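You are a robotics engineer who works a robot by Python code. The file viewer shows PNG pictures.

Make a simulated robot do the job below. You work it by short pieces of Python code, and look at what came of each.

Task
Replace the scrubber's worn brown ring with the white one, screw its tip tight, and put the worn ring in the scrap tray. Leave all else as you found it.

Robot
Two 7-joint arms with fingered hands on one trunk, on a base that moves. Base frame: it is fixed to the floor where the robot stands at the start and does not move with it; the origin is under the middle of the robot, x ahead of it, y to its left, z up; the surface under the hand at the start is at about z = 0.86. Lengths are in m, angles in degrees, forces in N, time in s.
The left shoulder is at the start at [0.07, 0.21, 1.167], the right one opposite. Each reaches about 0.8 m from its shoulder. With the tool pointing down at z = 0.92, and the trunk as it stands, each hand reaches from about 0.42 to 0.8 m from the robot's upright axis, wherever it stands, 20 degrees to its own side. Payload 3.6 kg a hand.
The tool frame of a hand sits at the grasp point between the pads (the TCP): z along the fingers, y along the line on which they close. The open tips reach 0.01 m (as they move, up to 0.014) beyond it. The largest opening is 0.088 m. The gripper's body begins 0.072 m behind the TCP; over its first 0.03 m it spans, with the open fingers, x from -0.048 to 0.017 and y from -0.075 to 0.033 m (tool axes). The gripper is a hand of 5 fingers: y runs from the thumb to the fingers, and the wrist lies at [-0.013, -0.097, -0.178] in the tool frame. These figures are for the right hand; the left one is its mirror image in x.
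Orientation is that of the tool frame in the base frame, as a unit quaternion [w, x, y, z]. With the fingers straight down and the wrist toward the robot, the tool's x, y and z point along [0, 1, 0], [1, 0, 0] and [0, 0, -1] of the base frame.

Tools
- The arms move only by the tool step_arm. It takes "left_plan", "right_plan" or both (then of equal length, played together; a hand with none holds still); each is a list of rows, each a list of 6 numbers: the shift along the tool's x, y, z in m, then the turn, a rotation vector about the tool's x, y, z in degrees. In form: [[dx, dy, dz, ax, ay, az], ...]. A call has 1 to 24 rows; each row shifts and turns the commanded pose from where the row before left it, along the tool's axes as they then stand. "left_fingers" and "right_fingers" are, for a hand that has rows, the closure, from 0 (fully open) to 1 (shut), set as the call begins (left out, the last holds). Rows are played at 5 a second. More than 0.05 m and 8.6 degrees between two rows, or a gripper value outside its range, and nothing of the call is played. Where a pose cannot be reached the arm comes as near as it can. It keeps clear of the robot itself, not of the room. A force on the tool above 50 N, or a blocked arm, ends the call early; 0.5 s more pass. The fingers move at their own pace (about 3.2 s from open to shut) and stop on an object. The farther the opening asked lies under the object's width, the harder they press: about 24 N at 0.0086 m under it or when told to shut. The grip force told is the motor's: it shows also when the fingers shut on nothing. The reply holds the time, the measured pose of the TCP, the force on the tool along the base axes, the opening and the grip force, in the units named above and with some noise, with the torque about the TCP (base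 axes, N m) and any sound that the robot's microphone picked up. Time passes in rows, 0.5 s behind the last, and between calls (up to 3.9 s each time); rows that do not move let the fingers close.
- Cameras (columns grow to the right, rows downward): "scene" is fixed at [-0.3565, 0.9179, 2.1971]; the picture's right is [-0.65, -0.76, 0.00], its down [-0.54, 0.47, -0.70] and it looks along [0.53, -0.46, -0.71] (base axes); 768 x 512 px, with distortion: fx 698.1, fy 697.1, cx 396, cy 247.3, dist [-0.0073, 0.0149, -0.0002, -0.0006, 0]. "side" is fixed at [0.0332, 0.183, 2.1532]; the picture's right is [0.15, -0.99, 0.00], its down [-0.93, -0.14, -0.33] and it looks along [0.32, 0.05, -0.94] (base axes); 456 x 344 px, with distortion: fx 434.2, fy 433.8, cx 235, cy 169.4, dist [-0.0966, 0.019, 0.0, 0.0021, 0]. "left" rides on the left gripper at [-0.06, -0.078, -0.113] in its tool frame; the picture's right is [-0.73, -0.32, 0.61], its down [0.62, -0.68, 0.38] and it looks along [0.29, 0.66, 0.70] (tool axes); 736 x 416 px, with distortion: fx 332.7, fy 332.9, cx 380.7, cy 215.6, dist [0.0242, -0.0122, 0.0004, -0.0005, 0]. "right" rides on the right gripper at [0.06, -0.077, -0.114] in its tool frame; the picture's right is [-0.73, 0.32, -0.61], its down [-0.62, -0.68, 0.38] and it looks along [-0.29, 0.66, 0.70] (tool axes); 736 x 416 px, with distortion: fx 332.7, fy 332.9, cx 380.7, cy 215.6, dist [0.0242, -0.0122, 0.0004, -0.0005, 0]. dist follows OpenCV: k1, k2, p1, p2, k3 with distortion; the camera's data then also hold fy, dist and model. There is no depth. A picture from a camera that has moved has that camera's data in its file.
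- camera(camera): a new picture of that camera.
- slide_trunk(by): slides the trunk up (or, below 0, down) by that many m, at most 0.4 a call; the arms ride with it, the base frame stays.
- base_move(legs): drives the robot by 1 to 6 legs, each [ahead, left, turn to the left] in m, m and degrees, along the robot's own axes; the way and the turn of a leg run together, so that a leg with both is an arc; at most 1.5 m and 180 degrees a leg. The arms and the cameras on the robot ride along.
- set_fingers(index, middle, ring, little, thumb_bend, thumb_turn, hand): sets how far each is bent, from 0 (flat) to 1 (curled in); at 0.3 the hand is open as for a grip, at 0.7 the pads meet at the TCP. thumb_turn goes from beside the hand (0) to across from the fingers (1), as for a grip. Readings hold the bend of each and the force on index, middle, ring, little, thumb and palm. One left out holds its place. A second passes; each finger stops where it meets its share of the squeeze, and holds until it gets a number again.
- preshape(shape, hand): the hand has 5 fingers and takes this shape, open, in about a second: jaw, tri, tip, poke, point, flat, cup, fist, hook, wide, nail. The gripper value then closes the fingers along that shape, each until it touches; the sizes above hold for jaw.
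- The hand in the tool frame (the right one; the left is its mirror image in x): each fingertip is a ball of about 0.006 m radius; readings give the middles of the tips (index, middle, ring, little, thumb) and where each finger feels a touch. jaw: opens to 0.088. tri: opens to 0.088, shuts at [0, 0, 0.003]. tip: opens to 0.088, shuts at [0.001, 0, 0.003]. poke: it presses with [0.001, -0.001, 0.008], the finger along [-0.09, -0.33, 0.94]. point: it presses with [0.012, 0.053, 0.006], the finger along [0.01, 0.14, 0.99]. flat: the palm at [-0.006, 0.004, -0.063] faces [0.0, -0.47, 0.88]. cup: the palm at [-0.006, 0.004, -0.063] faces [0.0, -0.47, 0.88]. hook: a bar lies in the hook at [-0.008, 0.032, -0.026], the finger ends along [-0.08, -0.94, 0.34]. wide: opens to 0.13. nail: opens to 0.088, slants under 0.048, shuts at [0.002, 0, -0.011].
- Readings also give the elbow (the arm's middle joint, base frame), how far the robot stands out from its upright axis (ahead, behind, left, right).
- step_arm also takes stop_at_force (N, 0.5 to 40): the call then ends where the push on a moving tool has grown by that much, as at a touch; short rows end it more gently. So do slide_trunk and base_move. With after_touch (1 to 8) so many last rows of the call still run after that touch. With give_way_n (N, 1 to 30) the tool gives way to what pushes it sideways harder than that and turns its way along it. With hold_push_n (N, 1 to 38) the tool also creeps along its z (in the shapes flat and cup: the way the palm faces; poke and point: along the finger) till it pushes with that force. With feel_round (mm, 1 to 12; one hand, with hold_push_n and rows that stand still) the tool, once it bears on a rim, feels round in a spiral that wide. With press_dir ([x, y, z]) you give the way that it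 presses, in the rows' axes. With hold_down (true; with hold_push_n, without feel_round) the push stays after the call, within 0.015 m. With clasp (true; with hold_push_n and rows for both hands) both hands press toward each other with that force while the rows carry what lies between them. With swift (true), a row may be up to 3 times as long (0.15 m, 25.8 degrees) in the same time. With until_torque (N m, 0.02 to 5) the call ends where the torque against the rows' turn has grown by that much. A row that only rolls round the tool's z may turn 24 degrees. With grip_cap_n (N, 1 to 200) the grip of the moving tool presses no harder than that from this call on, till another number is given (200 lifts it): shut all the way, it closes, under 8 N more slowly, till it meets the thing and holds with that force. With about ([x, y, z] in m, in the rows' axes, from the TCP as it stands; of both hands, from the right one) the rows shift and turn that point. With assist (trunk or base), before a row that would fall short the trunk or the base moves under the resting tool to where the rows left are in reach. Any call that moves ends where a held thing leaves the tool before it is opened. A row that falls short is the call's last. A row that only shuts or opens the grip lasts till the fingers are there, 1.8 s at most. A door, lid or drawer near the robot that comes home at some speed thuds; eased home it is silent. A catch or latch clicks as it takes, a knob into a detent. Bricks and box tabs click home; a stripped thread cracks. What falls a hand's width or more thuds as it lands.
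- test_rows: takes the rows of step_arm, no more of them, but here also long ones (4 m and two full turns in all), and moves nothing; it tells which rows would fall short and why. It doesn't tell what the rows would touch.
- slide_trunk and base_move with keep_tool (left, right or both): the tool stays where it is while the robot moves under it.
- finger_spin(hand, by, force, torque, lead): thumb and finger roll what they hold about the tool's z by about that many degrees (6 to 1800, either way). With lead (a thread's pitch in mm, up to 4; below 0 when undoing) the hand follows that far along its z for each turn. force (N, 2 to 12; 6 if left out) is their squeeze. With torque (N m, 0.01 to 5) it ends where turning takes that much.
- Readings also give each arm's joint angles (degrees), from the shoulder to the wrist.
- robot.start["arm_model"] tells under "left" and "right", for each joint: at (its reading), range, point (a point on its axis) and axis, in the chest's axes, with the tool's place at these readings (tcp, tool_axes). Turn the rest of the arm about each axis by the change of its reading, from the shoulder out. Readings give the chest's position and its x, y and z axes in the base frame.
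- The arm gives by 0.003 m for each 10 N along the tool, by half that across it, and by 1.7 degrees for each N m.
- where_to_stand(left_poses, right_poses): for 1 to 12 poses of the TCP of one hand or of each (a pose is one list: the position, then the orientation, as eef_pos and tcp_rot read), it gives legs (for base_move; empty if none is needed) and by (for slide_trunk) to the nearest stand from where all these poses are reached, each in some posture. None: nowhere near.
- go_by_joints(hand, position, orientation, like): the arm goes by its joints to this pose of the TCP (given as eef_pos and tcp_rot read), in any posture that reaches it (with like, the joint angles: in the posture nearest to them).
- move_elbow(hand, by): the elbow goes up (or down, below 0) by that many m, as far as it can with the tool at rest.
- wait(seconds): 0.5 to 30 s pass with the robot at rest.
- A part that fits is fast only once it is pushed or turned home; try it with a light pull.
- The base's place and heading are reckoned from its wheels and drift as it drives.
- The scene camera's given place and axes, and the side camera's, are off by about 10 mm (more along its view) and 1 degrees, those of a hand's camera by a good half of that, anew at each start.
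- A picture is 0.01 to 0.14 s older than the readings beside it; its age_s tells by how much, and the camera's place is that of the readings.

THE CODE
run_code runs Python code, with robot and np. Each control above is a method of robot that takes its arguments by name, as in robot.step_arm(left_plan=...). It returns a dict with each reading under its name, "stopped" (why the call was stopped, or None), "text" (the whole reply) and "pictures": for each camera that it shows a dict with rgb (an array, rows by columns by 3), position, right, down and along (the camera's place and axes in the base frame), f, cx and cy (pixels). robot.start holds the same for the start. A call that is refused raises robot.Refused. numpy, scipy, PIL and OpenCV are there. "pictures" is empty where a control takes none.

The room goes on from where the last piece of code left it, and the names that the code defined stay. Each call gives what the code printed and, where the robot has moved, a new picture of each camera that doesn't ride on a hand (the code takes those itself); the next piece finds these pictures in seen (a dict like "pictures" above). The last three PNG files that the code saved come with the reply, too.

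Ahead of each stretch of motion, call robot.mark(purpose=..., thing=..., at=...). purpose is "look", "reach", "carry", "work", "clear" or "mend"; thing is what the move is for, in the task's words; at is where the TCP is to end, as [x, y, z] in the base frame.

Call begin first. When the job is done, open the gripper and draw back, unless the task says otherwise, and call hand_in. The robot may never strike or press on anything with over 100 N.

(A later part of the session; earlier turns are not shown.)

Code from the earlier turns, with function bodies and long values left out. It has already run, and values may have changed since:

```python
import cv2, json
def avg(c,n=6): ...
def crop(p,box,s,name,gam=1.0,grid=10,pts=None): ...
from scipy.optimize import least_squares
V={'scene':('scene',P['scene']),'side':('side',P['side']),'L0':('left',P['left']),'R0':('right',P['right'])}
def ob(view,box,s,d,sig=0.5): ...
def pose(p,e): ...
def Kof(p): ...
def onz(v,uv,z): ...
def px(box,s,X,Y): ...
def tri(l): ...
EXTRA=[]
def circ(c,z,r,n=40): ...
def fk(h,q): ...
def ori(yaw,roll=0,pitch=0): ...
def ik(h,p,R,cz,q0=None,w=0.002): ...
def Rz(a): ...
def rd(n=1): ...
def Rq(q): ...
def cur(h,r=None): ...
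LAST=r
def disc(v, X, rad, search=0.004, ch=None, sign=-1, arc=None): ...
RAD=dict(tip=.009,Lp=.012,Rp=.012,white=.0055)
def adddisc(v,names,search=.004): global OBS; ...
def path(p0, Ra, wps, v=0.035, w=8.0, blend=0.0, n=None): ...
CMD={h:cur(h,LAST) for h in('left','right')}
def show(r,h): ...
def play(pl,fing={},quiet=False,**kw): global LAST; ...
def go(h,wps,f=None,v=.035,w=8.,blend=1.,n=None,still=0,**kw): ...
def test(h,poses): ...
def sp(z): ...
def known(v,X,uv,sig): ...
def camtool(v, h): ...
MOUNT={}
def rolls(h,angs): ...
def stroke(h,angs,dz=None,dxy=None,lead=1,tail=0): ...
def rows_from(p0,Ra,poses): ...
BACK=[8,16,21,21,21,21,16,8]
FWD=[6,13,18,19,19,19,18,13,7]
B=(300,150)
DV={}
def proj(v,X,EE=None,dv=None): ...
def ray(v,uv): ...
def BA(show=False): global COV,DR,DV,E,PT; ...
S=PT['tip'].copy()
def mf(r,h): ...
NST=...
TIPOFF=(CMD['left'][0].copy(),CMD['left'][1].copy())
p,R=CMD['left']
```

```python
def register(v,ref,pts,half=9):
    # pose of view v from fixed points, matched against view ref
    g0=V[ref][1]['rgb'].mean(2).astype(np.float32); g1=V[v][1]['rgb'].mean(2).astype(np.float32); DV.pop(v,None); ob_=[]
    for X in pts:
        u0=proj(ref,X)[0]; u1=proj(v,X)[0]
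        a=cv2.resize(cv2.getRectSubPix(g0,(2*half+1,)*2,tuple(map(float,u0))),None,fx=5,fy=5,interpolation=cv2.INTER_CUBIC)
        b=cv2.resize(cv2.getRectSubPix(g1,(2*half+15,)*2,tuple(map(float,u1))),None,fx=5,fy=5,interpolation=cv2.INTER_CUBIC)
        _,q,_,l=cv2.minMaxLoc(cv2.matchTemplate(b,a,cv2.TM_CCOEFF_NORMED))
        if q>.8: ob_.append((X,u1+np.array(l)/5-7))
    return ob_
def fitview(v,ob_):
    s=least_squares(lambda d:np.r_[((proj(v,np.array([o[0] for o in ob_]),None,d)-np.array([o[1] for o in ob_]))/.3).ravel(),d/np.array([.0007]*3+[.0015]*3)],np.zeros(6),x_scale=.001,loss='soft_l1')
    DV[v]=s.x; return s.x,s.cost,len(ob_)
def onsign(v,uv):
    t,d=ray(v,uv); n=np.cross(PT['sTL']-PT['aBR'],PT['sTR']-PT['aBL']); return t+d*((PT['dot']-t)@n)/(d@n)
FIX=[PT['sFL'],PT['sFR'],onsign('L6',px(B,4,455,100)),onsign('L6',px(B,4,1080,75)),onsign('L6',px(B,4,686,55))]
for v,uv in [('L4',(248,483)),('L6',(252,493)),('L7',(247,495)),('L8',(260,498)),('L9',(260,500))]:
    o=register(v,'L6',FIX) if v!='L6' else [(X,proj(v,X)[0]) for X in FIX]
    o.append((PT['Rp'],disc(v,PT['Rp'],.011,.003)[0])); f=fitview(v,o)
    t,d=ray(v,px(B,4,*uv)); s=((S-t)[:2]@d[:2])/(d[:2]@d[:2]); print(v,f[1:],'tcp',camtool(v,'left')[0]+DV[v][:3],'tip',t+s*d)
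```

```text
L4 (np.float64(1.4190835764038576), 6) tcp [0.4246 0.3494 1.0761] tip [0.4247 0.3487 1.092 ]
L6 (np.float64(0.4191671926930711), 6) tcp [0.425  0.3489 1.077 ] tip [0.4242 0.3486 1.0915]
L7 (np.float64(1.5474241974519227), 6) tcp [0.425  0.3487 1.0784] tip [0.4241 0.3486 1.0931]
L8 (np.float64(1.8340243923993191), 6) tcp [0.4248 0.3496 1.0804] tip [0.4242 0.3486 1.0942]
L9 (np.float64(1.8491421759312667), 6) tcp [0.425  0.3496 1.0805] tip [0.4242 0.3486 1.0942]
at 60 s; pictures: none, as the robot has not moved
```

```python
CMD['left']=(TIPOFF[0]+[.0001,0,.0006],TIPOFF[1])
robot.mark(purpose='work',thing="scrubber's tip",at=sp(1.082).tolist())
for i in range(4):
    r=play({'left':stroke('left',[-a for a in BACK],dz={7:-.0035 if i==0 else -.00225})},{'left':.42},quiet=True)
    if r['stopped']: break
    r=play({'left':stroke('left',FWD,dz={0:.0003,8:.0025},lead=2,tail=3)},{'left':1.}); NST+=1
    print(NST,r['left_fingertips'][:2],r['left_fingertips'][4],r['left_joint angles'])
    if r['stopped'] or mf(r,'left')[2]>-1.5: break
V['L10']=('left',avg('left',3))
crop(V['L10'][1],(300,150,650,416),4,'a.png',0.6,pts=proj('L10',np.array(list(PT.values()))))
```

```text
left t 67.6 stop None p [0.4238 0.3502 1.0775] yaw 53.9 dp [-0.9  1.3 -2.8] dR [-0.2 -0.3 -0.1] F [0.2, 0.8, -6.0] T [0.02, 0.0, -0.03] w 0.0298 g 19.6 ff [9.8, 8.9, 0.0, 0.1, 18.1, 0.0]
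   | left_mean force: [-0.83, 1.1, -4.18]
   | left joints allow a turn about the tool's z of: [150.0, -10.0]
8 [[-0.0068, 0.0235, 0.0033], [0.0071, 0.0216, 0.0034]] [-0.0012, -0.0239, 0.0024] [-34.1, 143.2, 38.8, 118.5, 85.7, -71.2, 107.9]
left t 75.5 stop None p [0.4248 0.3495 1.0791] yaw 53.9 dp [ 0.1  0.6 -1.7] dR [-0.3 -0.1 -0.1] F [0.7, 0.7, -6.0] T [0.01, 0.03, -0.07] w 0.03 g 20.1 ff [9.5, 10.4, 0.0, 0.0, 18.3, 0.1]
   | left_mean force: [0.87, 0.47, -4.12]
   | left joints allow a turn about the tool's z of: [150.0, -10.0]
9 [[-0.0075, 0.0218, 0.0027], [0.0075, 0.0213, 0.0029]] [-0.0018, -0.0237, 0.0027] [-34.8, 142.8, 39.7, 118.3, 85.5, -72.0, 107.7]
left t 83.4 stop None p [0.4257 0.3498 1.0797] yaw 53.6 dp [ 1.   0.9 -1.7] dR [ 0.   0.  -0.4] F [-0.1, -2.6, -5.7] T [0.0, 0.01, -0.03] w 0.0309 g 19.8 ff [9.0, 8.4, 0.1, 0.1, 17.7, 0.1]
   | left_mean force: [0.26, -1.11, -5.13]
   | left joints allow a turn about the tool's z of: [150.0, -10.0]
10 [[-0.0071, 0.0214, 0.0031], [0.0075, 0.0226, 0.0031]] [0.0001, -0.0239, 0.0024] [-34.1, 143.8, 38.7, 118.1, 86.0, -71.0, 107.6]
left t 91.0 stop None p [0.4227 0.349  1.0813] yaw 53.7 dp [-2.   0.1 -0.6] dR [ 0.1 -0.  -0.3] F [0.7, -0.6, -0.2] T [-0.01, -0.03, -0.02] w 0.0308 g 20.3 ff [9.5, 8.3, 0.0, 0.0, 18.0, 0.1]
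   | left_mean force: [0.24, 0.26, -0.03]
   | left joints allow a turn about the tool's z of: [150.0, -10.0]
11 [[-0.0086, 0.0234, 0.0034], [0.0084, 0.022, 0.0029]] [0.0005, -0.0238, 0.0019] [-34.0, 143.3, 39.1, 118.1, 86.2, -71.5, 107.2]
at 91 s; pictures: scene, side, a.png
```

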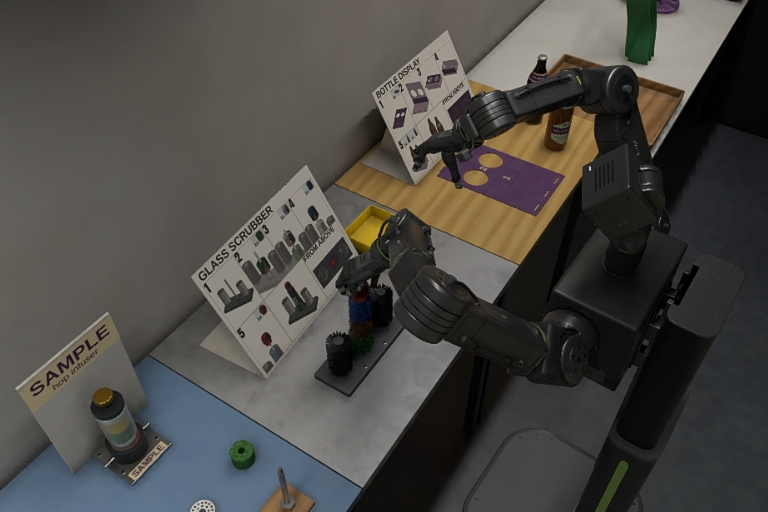

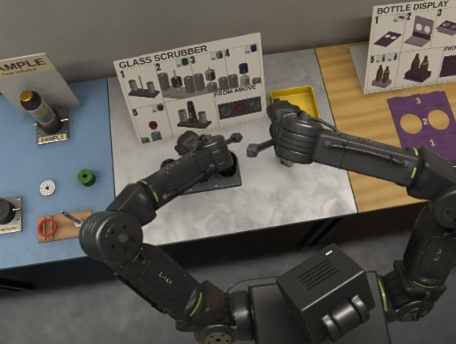

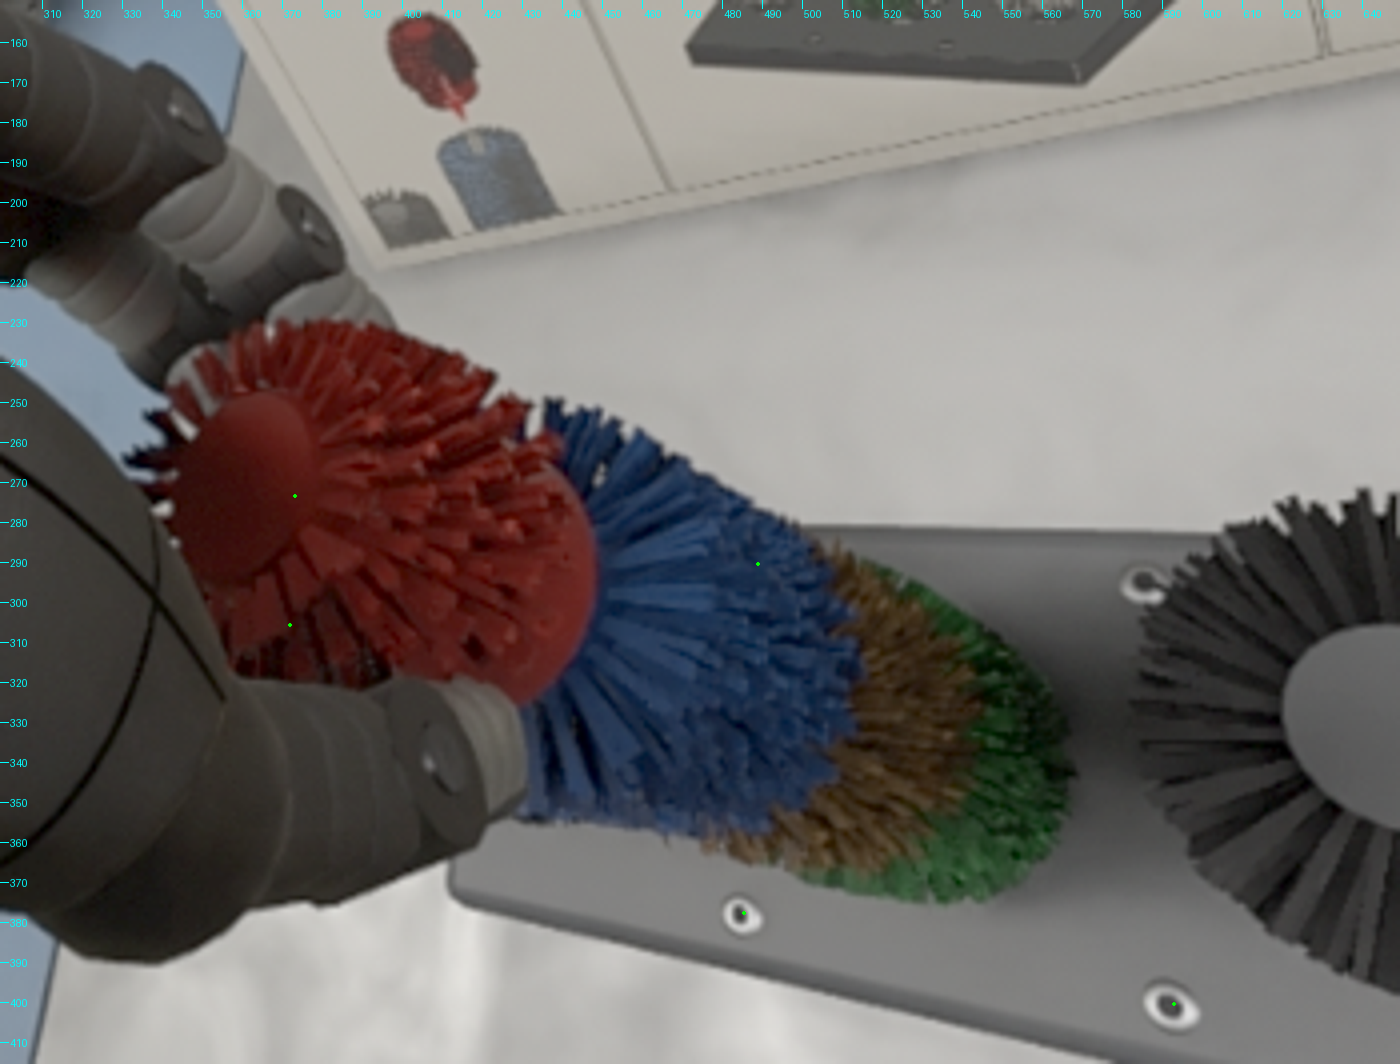

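```python
TIPOFF=(CMD['left'][0].copy(),CMD['left'][1].copy())
robot.mark(purpose='carry',thing="scrubber's tip",at=sp(1.107).tolist())
p,R=CMD['left']
r=play({'left':[(p+[0,0,d],R) for d in(.002,.005,.010,.015,.02,.025)]},stop_at_force=5)
V['L11']=('left',avg('left',4))
crop(V['L11'][1],(300,150,650,416),4,'a.png',0.6,pts=proj('L11',np.array(list(PT.values()))))
print(TIPOFF)
```

```text
left t 92.7 stop None p [0.4243 0.3503 1.1074] yaw 53.6 dp [-0.4  1.4  0.5] dR [-0.1  0.  -0.4] F [0.1, -0.7, -0.9] T [0.02, -0.02, 0.03] w 0.0303 g 20.1 ff [9.9, 8.2, 0.1, 0.0, 18.6, 0.0]
   | left joints allow a turn about the tool's z of: [140.0, -10.0]
(array([0.4247, 0.3489, 1.0819]), array([[-0.809 ,  0.5878,  0.    ],
       [ 0.5878,  0.809 ,  0.    ],
       [ 0.    ,  0.    , -1.    ]]))
at 93 s; pictures: scene, side, a.png
```

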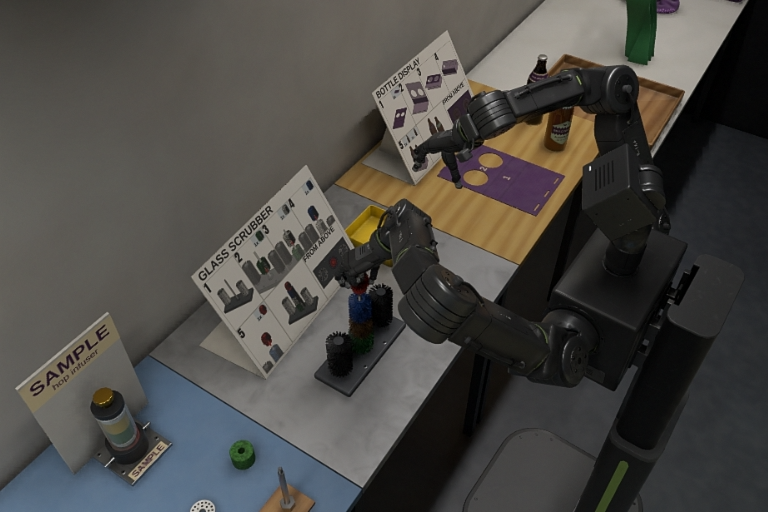

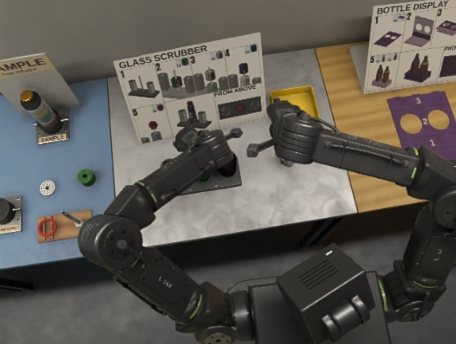

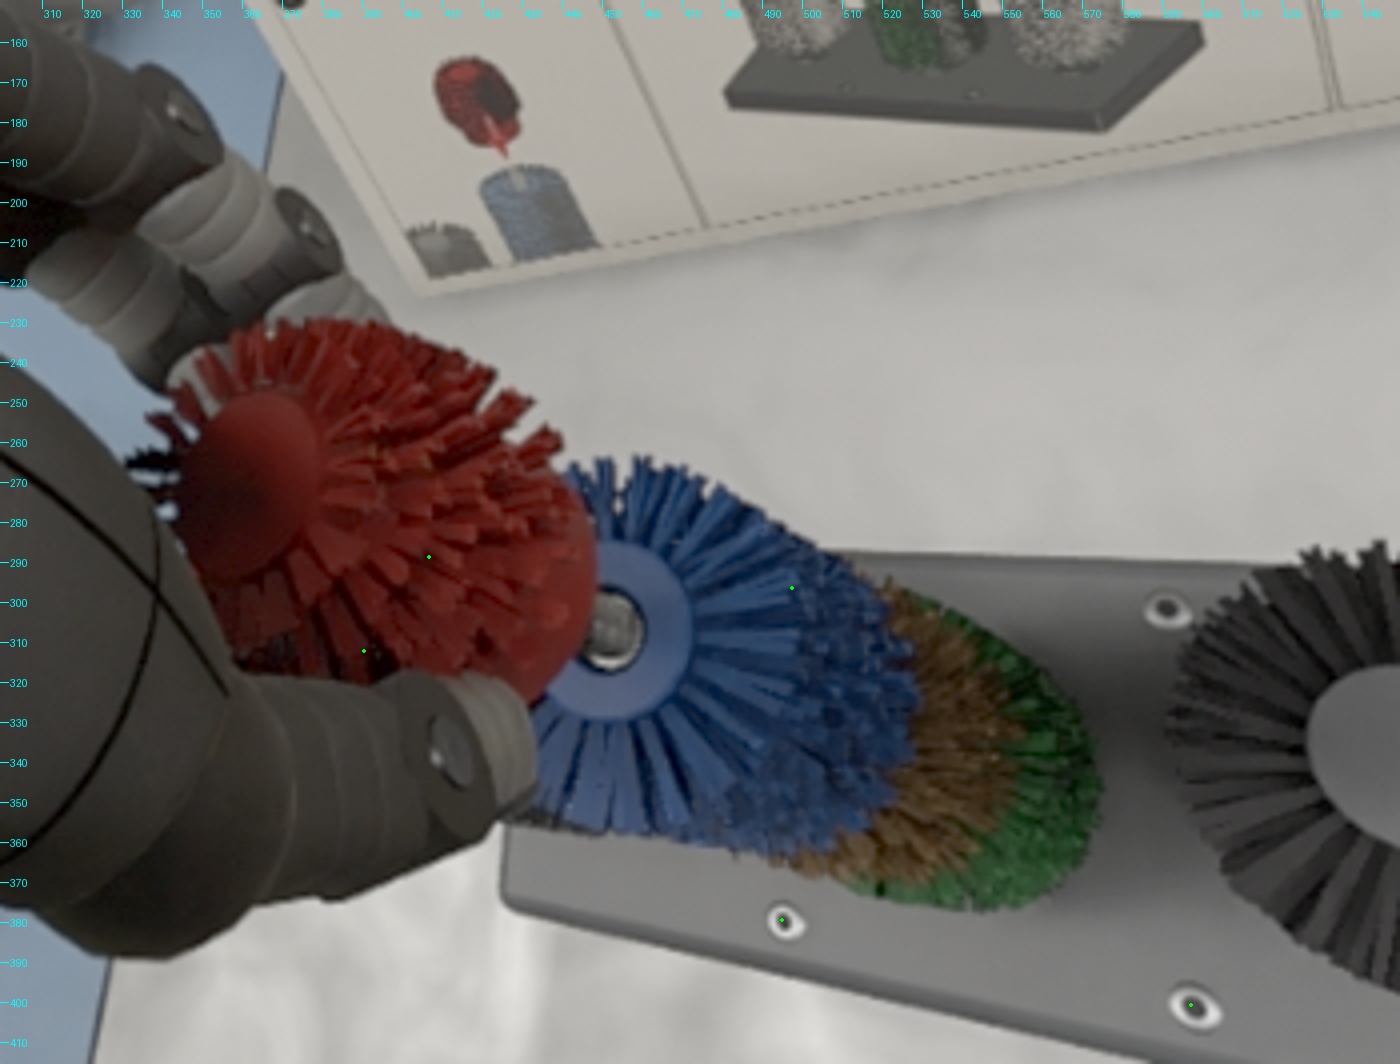

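```python
def fake(h,p,R):
    d=dict(V['L0' if h=='left' else 'R0'][1]); Rc=R@MOUNT[h][1]; d.update(position=p+R@MOUNT[h][0],right=Rc[:,0],down=Rc[:,1],along=Rc[:,2]); V['F']=(h,d); return 'F'
for pw,yw in [((.31,.485,1.10),-55),((.30,.47,1.11),-45),((.28,.46,1.11),-35),((.29,.48,1.11),-45)]:
    print(pw,yw,proj(fake('left',np.array(pw),ori(yw)),np.array([sp(z) for z in(1.14,1.065,1.0,.94)])).round().tolist())
V.pop('F')
t,d=ray('L11',px(B,4,612,630)); s=((S-t)[:2]@d[:2])/(d[:2]@d[:2]); print('blue top',t+s*d)
test('left',path(*CMD['left'],[(np.array([.29,.48,1.11]),ori(-45))]))
test('right',[(np.array([.43,.2,1.2]),ori(30))])
for yaw in (20,35,50):
    q=None
    for p in [sp(1.12),sp(1.04),sp(1.0),np.array([.41,.14,.9]),np.array([.521,.09,.9])]:
        q,e,el=ik('right',Rz(-15)@p,ori(yaw-15),1.1675,q); print(yaw,p,q.round(),round(e,4),el.round(2))
```

```text
(0.31, 0.485, 1.1) -55 [[249.0, 71.0], [328.0, 131.0], [376.0, 167.0], [409.0, 192.0]]
(0.3, 0.47, 1.11) -45 [[274.0, 68.0], [348.0, 128.0], [393.0, 165.0], [424.0, 191.0]]
(0.28, 0.46, 1.11) -35 [[281.0, 52.0], [354.0, 115.0], [397.0, 153.0], [428.0, 180.0]]
(0.29, 0.48, 1.11) -45 [[271.0, 60.0], [343.0, 120.0], [388.0, 157.0], [419.0, 183.0]]
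blue top [0.4244 0.3487 1.0466]
every row is in reach
left fingertips at the last pose, as now bent (base frame): [[0.301, 0.459, 1.106], [0.311, 0.47, 1.106], [0.302, 0.497, 1.164], [0.309, 0.505, 1.168], [0.272, 0.496, 1.106]]
every row is in reach
right fingertips at the last pose, as now bent (base frame): [[0.468, 0.228, 1.2], [0.476, 0.217, 1.199], [0.483, 0.204, 1.202], [0.488, 0.192, 1.218], [0.385, 0.174, 1.201]]
20 [0.4245 0.3487 1.12  ] [ 124.  -22. -108.   59.   97.  -72.   76.] 0.0001 [ 0.3  -0.07  1.31]
20 [0.4245 0.3487 1.04  ] [ 114.  -22. -109.   65.   85.  -70.   85.] 0.0001 [ 0.32 -0.07  1.27]
20 [0.4245 0.3487 1.    ] [ 108.  -22. -109.   66.   78.  -69.   88.] 0.0001 [ 0.33 -0.07  1.24]
20 [0.41 0.14 0.9 ] [ 109.    8. -125.  119.   53.  -66.  120.] 0.0 [ 0.37 -0.23  1.25]
20 [0.521 0.09  0.9  ] [  97.   28. -115.  109.   49.  -63.   92.] 0.0 [ 0.35 -0.33  1.19]
35 [0.4245 0.3487 1.12  ] [ 121.  -17. -103.   64.   94.  -66.   64.] 0.0 [ 0.32 -0.09  1.31]
35 [0.4245 0.3487 1.04  ] [ 111.  -16. -105.   70.   81.  -64.   73.] 0.0 [ 0.34 -0.1   1.26]
35 [0.4245 0.3487 1.    ] [ 105.  -16. -105.   71.   74.  -64.   75.] 0.0 [ 0.35 -0.1   1.23]
35 [0.41 0.14 0.9 ] [ 102.   17. -119.  121.   46.  -64.  101.] 0.0 [ 0.37 -0.28  1.21]
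35 [0.521 0.09  0.9  ] [  89.   34. -105.  108.   49.  -58.   70.] 0.0 [ 0.34 -0.36  1.15]
50 [0.4245 0.3487 1.12  ] [117. -12. -99.  67.  93. -61.  49.] 0.0 [ 0.33 -0.12  1.29]
50 [0.4245 0.3487 1.04  ] [ 107.  -11. -100.   72.   80.  -59.   56.] 0.0 [ 0.35 -0.12  1.24]
50 [0.4245 0.3487 1.    ] [ 101.  -11. -100.   73.   73.  -59.   58.] 0.0 [ 0.36 -0.12  1.21]
50 [0.41 0.14 0.9 ] [  92.   25. -110.  120.   45.  -59.   77.] 0.0 [ 0.36 -0.32  1.17]
50 [0.521 0.09  0.9  ] [ 82.  38. -96. 106.  55. -53.  45.] 0.0 [ 0.33 -0.37  1.12]
at 93 s; pictures: scene, side
```

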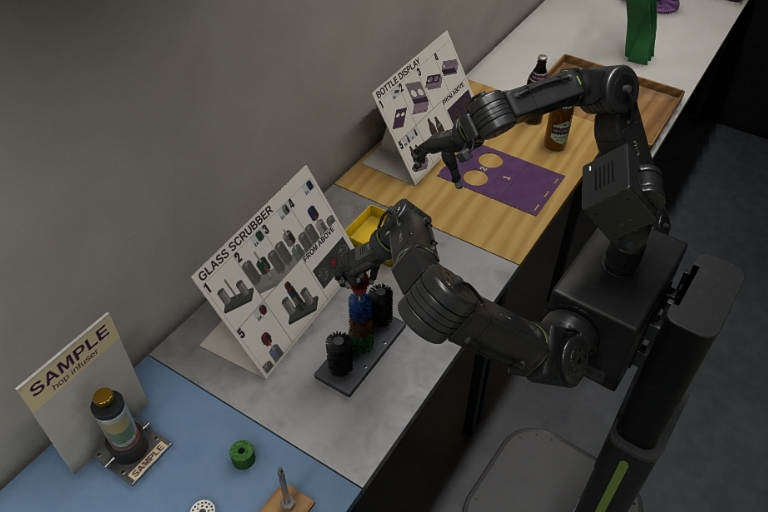

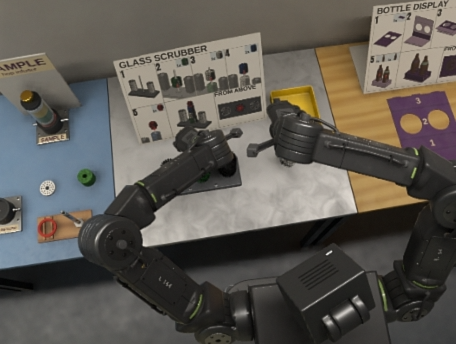

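```python
WAIT=(np.array([.30,.485,1.11]),ori(-30))
def keypts(h,p,R):
    s=1 if h=='right' else -1
    K=np.array([[0,0,0,.03],[0,.045,-.02,.025],[0,-.045,-.02,.02],[-.013,0.01,-.075,.04],[-.013,-.04,-.11,.04],[-.013,-.097,-.178,.065],[.06,-.077,-.114,.025]]); K[:,0]*=s
    return p+K[:,:3]@R.T,K[:,3]
def gap(pl,pr):
    o=[]
    for a,b in zip(pl,pr):
        A,ra=keypts('left',*a); Bq,rb=keypts('right',*b); o.append((np.linalg.norm(A[:,None]-Bq[None],axis=2)-ra[:,None]-rb[None]).min())
    return np.array(o)
CMD['right']=(np.array([.4121,.155,1.2976]),CMD['right'][1])
pl=path(*CMD['left'],[WAIT]); pr=[CMD['right']]*5+path(*CMD['right'],[(np.array([.425,.31,1.14]),ori(40)),(sp(1.092),ori(45))],v=.03,blend=2)
pl+= [pl[-1]]*(len(pr)-len(pl)); print(len(pl),gap(pl,pr).round(3))
t=robot.test_rows(left_plan=rows_from(*CMD['left'],pl),right_plan=rows_from(*CMD['right'],pr))['text']; print(t)
if 'every row' in t and gap(pl,pr).min()>.03:
    robot.mark(purpose='reach',thing='blue ring',at=sp(1.033).tolist())
    robot.preshape(shape='tri',hand='right')
    r=play({'left':pl,'right':pr},{'right':.15}); print(r['right_fingertips'],r['right_joint angles'])
    V['L12']=('left',avg('left')); V['R12']=('right',avg('right'))
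    allp=np.array(list(PT.values()))
    crop(V['L12'][1],(0,0,736,416),2,'a.png',0.7,grid=50,pts=proj('L12',allp))
    crop(V['R12'][1],(0,0,736,416),2,'b.png',0.7,grid=50,pts=proj('R12',allp))
```

```text
16 [0.057 0.084 0.102 0.122 0.145 0.155 0.159 0.165 0.169 0.173 0.16  0.144 0.125 0.108 0.096 0.092]
every row is in reach
left fingertips at the last pose, as now bent (base frame): [[0.317, 0.467, 1.107], [0.323, 0.481, 1.107], [0.307, 0.505, 1.165], [0.312, 0.514, 1.169], [0.279, 0.496, 1.107]]
right fingertips at the last pose, as now bent (base frame): [[0.455, 0.386, 1.092], [0.465, 0.377, 1.091], [0.475, 0.367, 1.094], [0.483, 0.356, 1.11], [0.388, 0.312, 1.092]]
left t 98.2 stop None p [0.3032 0.4853 1.1094] yaw -30.3 dp [ 3.2  0.3 -0.6] dR [-0.2  0.1 -0.3] F [-0.2, -0.4, -0.1] T [0.02, -0.01, 0.01] w 0.0297 g 20.3 ff [9.7, 9.2, 0.0, 0.0, 18.3, 0.0]
   | left joints allow a turn about the tool's z of: [40.0, -40.0]
   | right joints allow a turn about the tool's z of: [30.0, -80.0]
right t 98.2 stop None p [0.4224 0.3481 1.0933] yaw 44.8 dp [-2.1 -0.6  1.3] dR [ 0.1 -0.3 -0.2] F [0.0, 0.2, -0.1] T [0.02, -0.02, -0.02] w 0.0744 g 0.1 ff [0.0, 0.0, 0.0, 0.0, 0.0, 0.0]
   | left joints allow a turn about the tool's z of: [40.0, -40.0]
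   | right joints allow a turn about the tool's z of: [30.0, -80.0]
[[0.0071, 0.0436, 0.0039], [-0.0074, 0.0441, 0.0028], [-0.0217, -0.0056, -0.0468], [-0.0316, -0.0076, -0.0516], [0.0005, -0.0444, 0.0025]] [110.3, -11.5, -94.3, 71.0, 80.3, -66.8, 58.6]
at 98 s; pictures: scene, side, a.png, b.png
```

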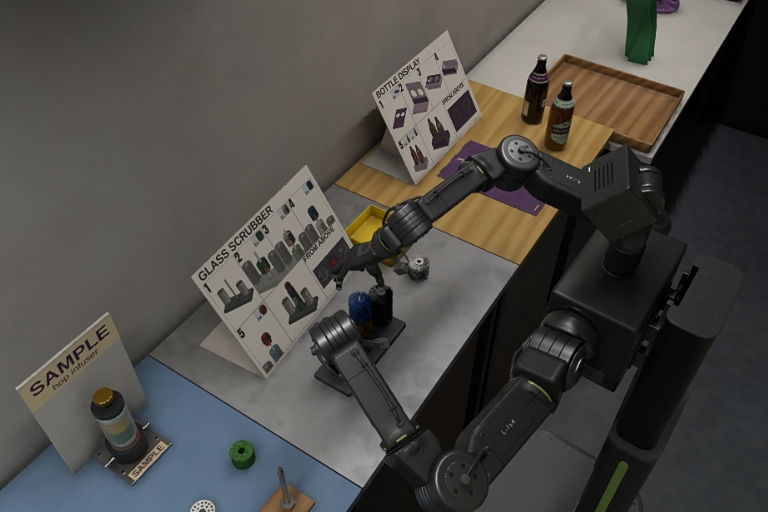

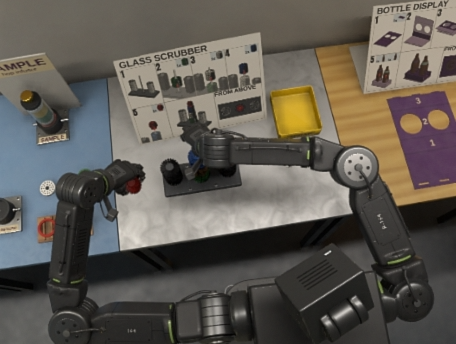

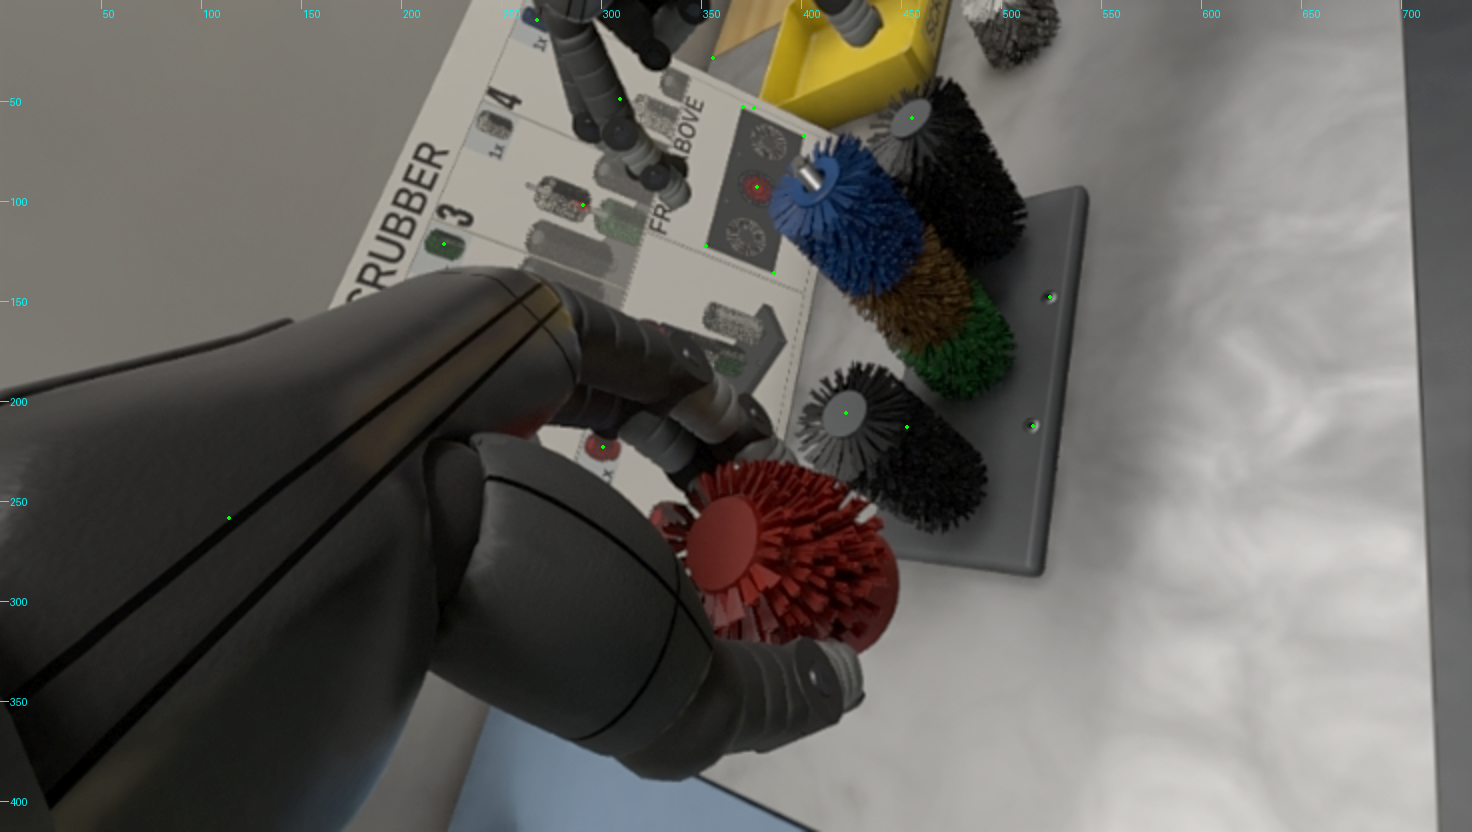

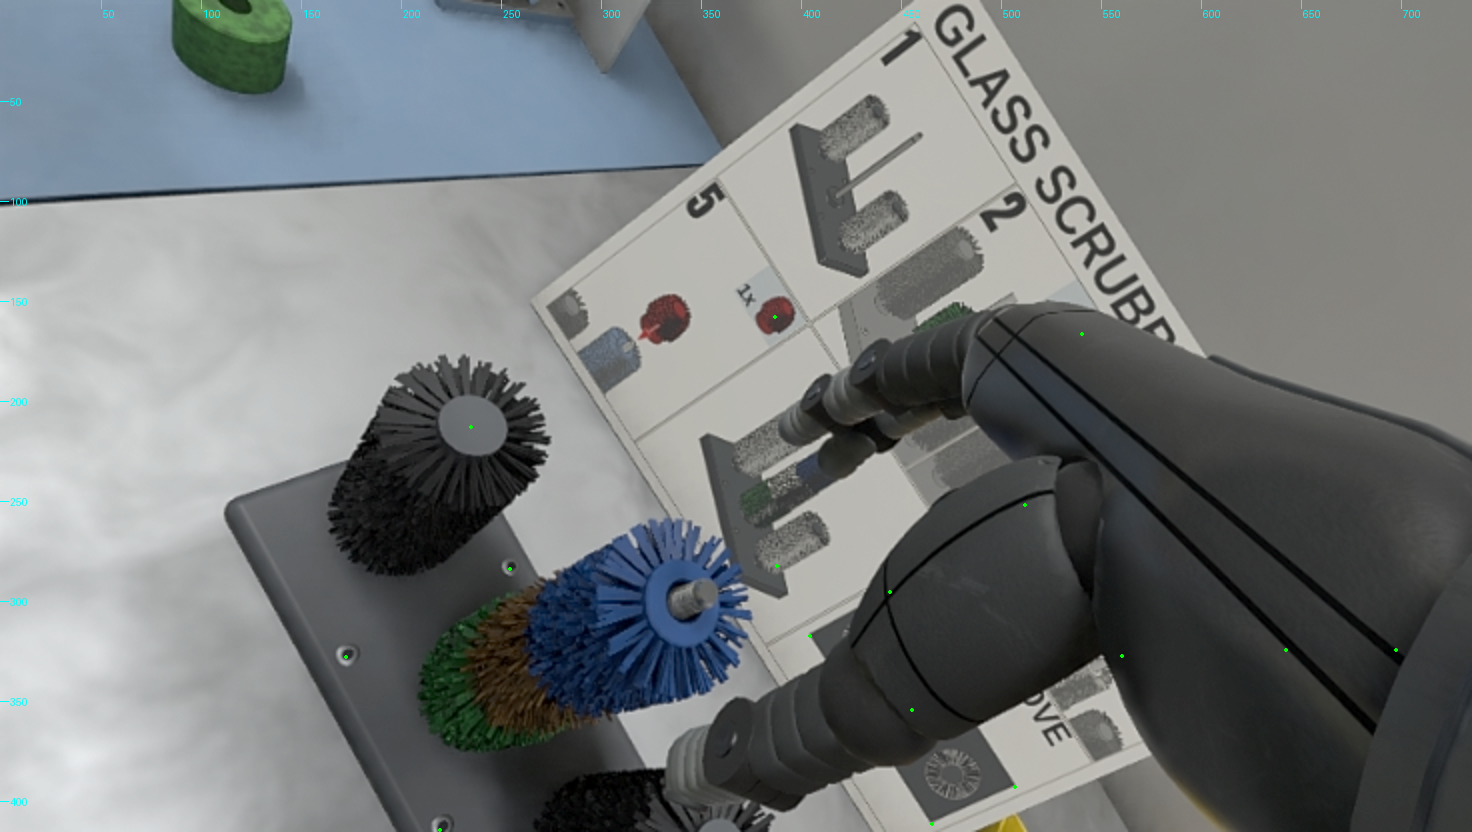

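```python
adddisc('L12',['Lp','Rp']); adddisc('R12',['Lp'])
ob('L12',(0,0),2,dict(sFR=(1049,297),sFL=(1031.5,425.5),ri=(602,447),dot=(757,187),gi=(444,243.5)),.6)
ob('R12',(0,0),2,dict(sFL=(347,655),sBL=(510,566.5),sFR=(441,826),ri=(775,315),aBL=(811,632.5)),.6)
M=np.vstack([circ(S,1.0466,.0055,16),circ(S,1.0466,.012,16),circ(S,1.06,.004,12)])
crop(V['L12'][1],(380,60,440,115),16,'a.png',0.7,pts=proj('L12',M))
crop(V['R12'][1],(310,270,375,330),16,'b.png',0.7,pts=proj('R12',M))
p,R=camtool('R12','right'); ft=p+np.array(LAST['right_fingertips'])@R.T
crop(V['R12'][1],(320,170,480,416),5,'c.png',0.6,pts=proj('R12',ft))
```

```text
L12 Lp [421.5629 206.2108] [0.0007 0.0002 0.    ] 0.0111 5.5
L12 Rp [454.777   58.4752] [0.0007 0.0001 0.    ] 0.0112 5.5
R12 Lp [236.5466 212.0925] [0.001  0.0008 0.    ] 0.0111 7.1
at 98 s; pictures: a.png, b.png, c.png
```

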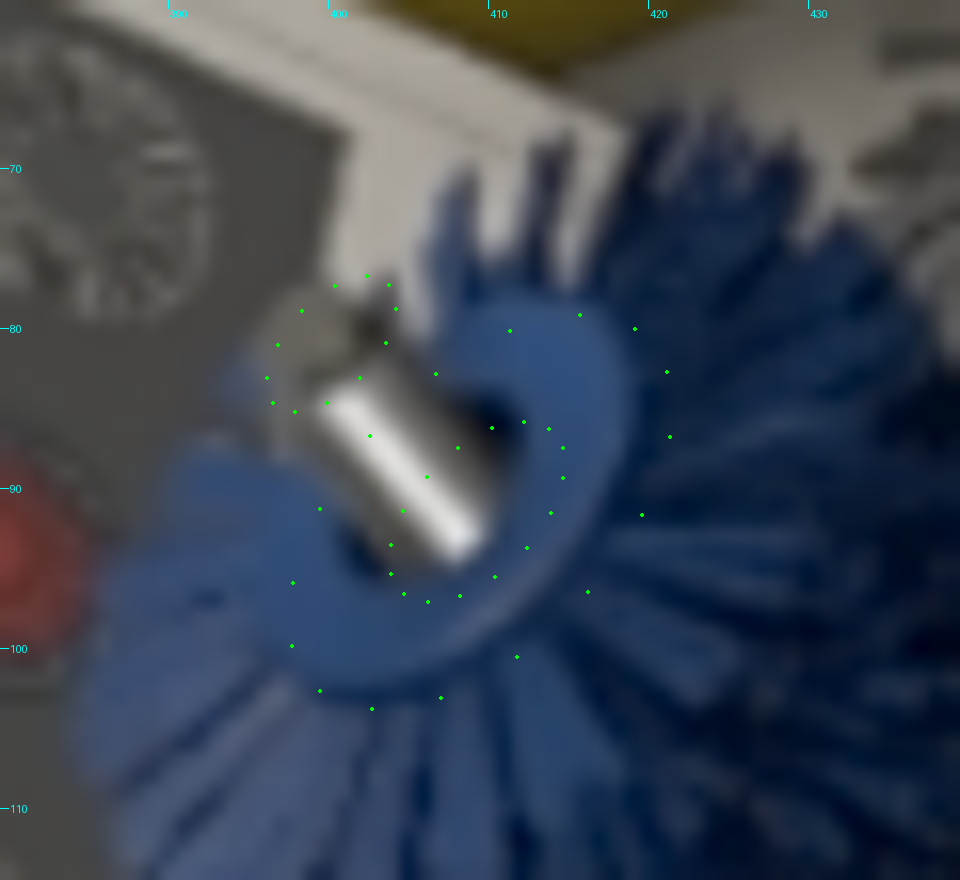

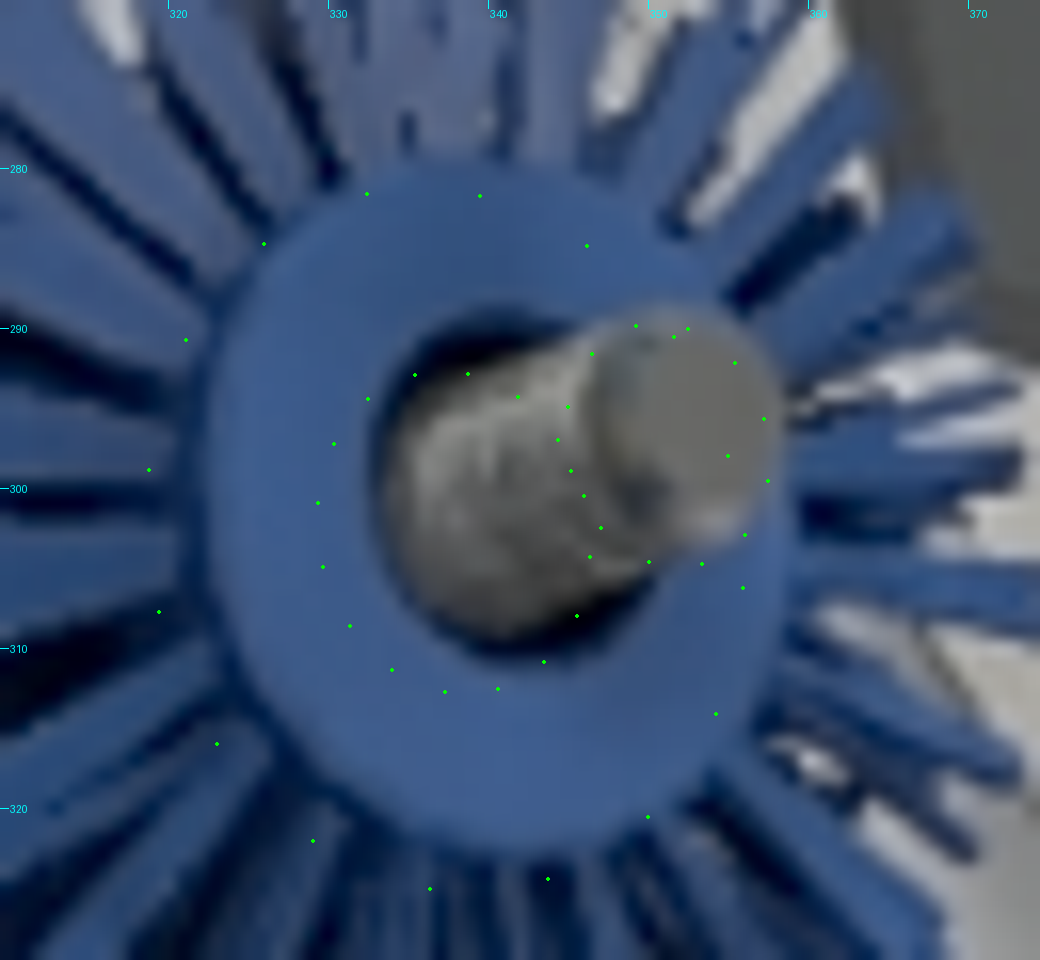

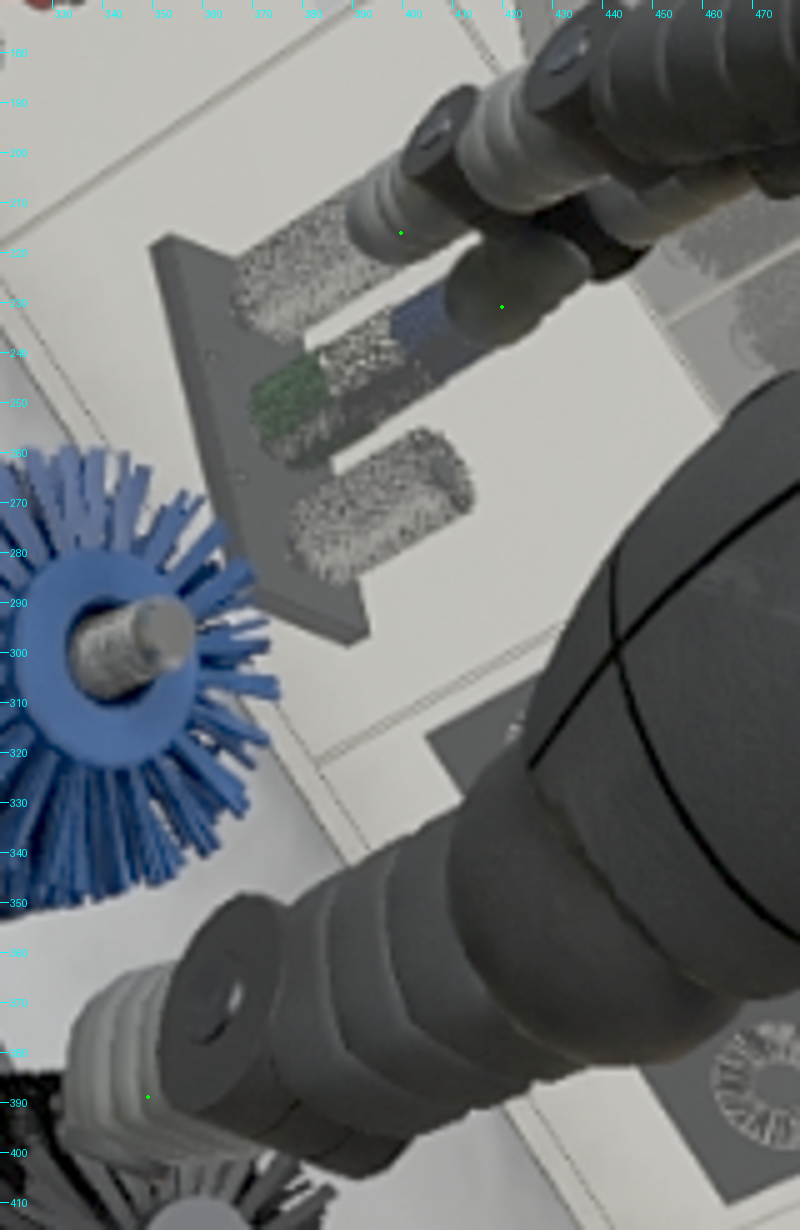

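```python
ob('L12',(380,60),16,dict(stud=(303,338),bhub=(437,488))); ob('R12',(310,270),16,dict(stud=(698,410),bhub=(505,492)))
EXTRA.append(lambda EE,X:(X['tip'][:2]-X['stud'][:2])/0.0002)
RAD.update(stud=.003,bhub=.012)
BA(); S=PT['stud'].copy()
for v,h in(('L12','left'),('R12','right')): print(v,camtool(v,h)[0]+DV[v][:3],CMD[h][0],DV[v])
```

```text
cost 31.387062164768437 352 drift [ 0.0004  0.0006 -0.0027]
scene [-0.0019  0.0048  0.0028] [ 0.0584 -0.065  -1.1249] [0.005  0.0047 0.0044]
side [0.0013 0.0059 0.0038] [-0.232  -0.0408  0.2586] [0.0044 0.0048 0.0036]
left [-0.0009 -0.0006  0.0085] [-0.593  -0.2698  0.3717] [0.0006 0.0005 0.0008]
right [-0.0061 -0.0046 -0.0046] [-0.1391  0.4525  0.4076] [0.001  0.0009 0.001 ]
Lp [0.3996 0.4269 0.9934] [0.0005 0.0004 0.001 ] [('L1', 0.1), ('L12', 0.1), ('R12', 0.2)]
Rp [0.4494 0.2707 0.9935] [0.0005 0.0005 0.001 ] [('L1', 0.4), ('R1', 0.2), ('L2', 0.1), ('L3', 0.4), ('L5', 0.4), ('L4', 0.1), ('L6', 0.1), ('L12', 0.0)]
bhub [0.4247 0.3486 1.0488] [0.0008 0.0005 0.0012] [('L12', 0.1), ('R12', 0.1)]
sFL [0.3759 0.3755 0.8762] [0.0004 0.0004 0.0013] [('L1', 0.3), ('R1', 0.0), ('L2', 0.3), ('L3', 0.2), ('L5', 0.4), ('L4', 0.2), ('L6', 0.3), ('L12', 0.1), ('R12', 0.2)]
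sFR [0.4003 0.2991 0.8763] [0.0004 0.0005 0.0013] [('L1', 0.0), ('R1', 0.4), ('L2', 0.2), ('L3', 0.2), ('L5', 0.2), ('L4', 0.2), ('L6', 0.1), ('L12', 0.2), ('R12', 0.6)]
stud [0.4245 0.3487 1.0611] [0.0005 0.0004 0.001 ] [('L12', 0.3), ('R12', 0.1)]
tip [0.4245 0.3487 1.0912] [0.0004 0.0004 0.0009] [('L1', 0.3), ('R1', 0.1), ('L2', 0.2), ('L3', 2.1)]
white [0.5209 0.0895 0.9137] [0.001  0.001  0.0014] [('R1', 0.1), ('L2', 0.1), ('L3', 0.2), ('L5', 0.2)]
L12 [0.301  0.4849 1.11  ] [0.3   0.485 1.11 ] [-0.0003 -0.0001 -0.0001  0.0004  0.0001 -0.    ]
R12 [0.4225 0.3455 1.0929] [0.4245 0.3487 1.092 ] [-0.0002 -0.0002 -0.     -0.0008  0.     -0.0004]
at 98 s; pictures: none, as the robot has not moved
```

```python
CMD['right']=(np.array([.4228,.3470,1.093]),CMD['right'][1])
robot.mark(purpose='reach',thing='blue ring',at=sp(1.032).tolist())
r=go('right',[(sp(1.07),ori(45)),(sp(1.032),ori(45))],f=0.28,v=.016)
V['R13']=('right',avg('right',2))
if not r['stopped']:
    r=play({'right':[CMD['right']]*3},{'right':1.0},grip_cap_n=16); print(r['right_fingertips'],r.get('right_touch'))
V['R14']=('right',avg('right',3))
crop(V['R13'][1],(130,130,480,416),4,'a.png',0.6,pts=proj('R13',np.array(list(PT.values()))))
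crop(V['R14'][1],(130,130,480,416),4,'b.png',0.6,pts=proj('R14',np.array(list(PT.values()))))
print(camtool('R13','right')[0],camtool('R14','right')[0])
```

```text
right t 99.7 stop None p [0.4254 0.3485 1.0348] yaw 44.8 dp [ 0.9 -0.2  2.8] dR [ 0.1 -0.  -0.2] F [1.1, -0.2, 0.1] T [0.05, -0.03, -0.02] w 0.0639 g 0.1 ff [0.0, 0.1, 0.1, 0.0, 0.0, 0.0]
   | right joints allow a turn about the tool's z of: [30.0, -80.0]
right t 101.7 stop None p [0.4251 0.3487 1.0347] yaw 44.8 dp [ 0.6 -0.   2.7] dR [ 0.1 -0.  -0.2] F [0.3, 0.4, 0.1] T [0.02, -0.02, -0.03] w 0.039 g 16.3 ff [7.4, 8.0, 0.1, 0.1, 15.3, 0.0]
   | right_mean force: [0.08, 0.08, -0.05]
   | right joints allow a turn about the tool's z of: [30.0, -80.0]
[[0.0076, 0.0256, 0.0029], [-0.007, 0.0243, 0.0029], [-0.021, -0.0061, -0.0519], [-0.0302, -0.0066, -0.0569], [0.0, -0.0308, 0.0036]] [[0.0071, 0.0217, 0.0031], [-0.0065, 0.0219, 0.0032], None, None, [-0.0004, -0.0259, 0.0035]]
[0.4251 0.3469 1.0329] [0.4249 0.347  1.0328]
at 102 s; pictures: scene, side, a.png, b.png
```

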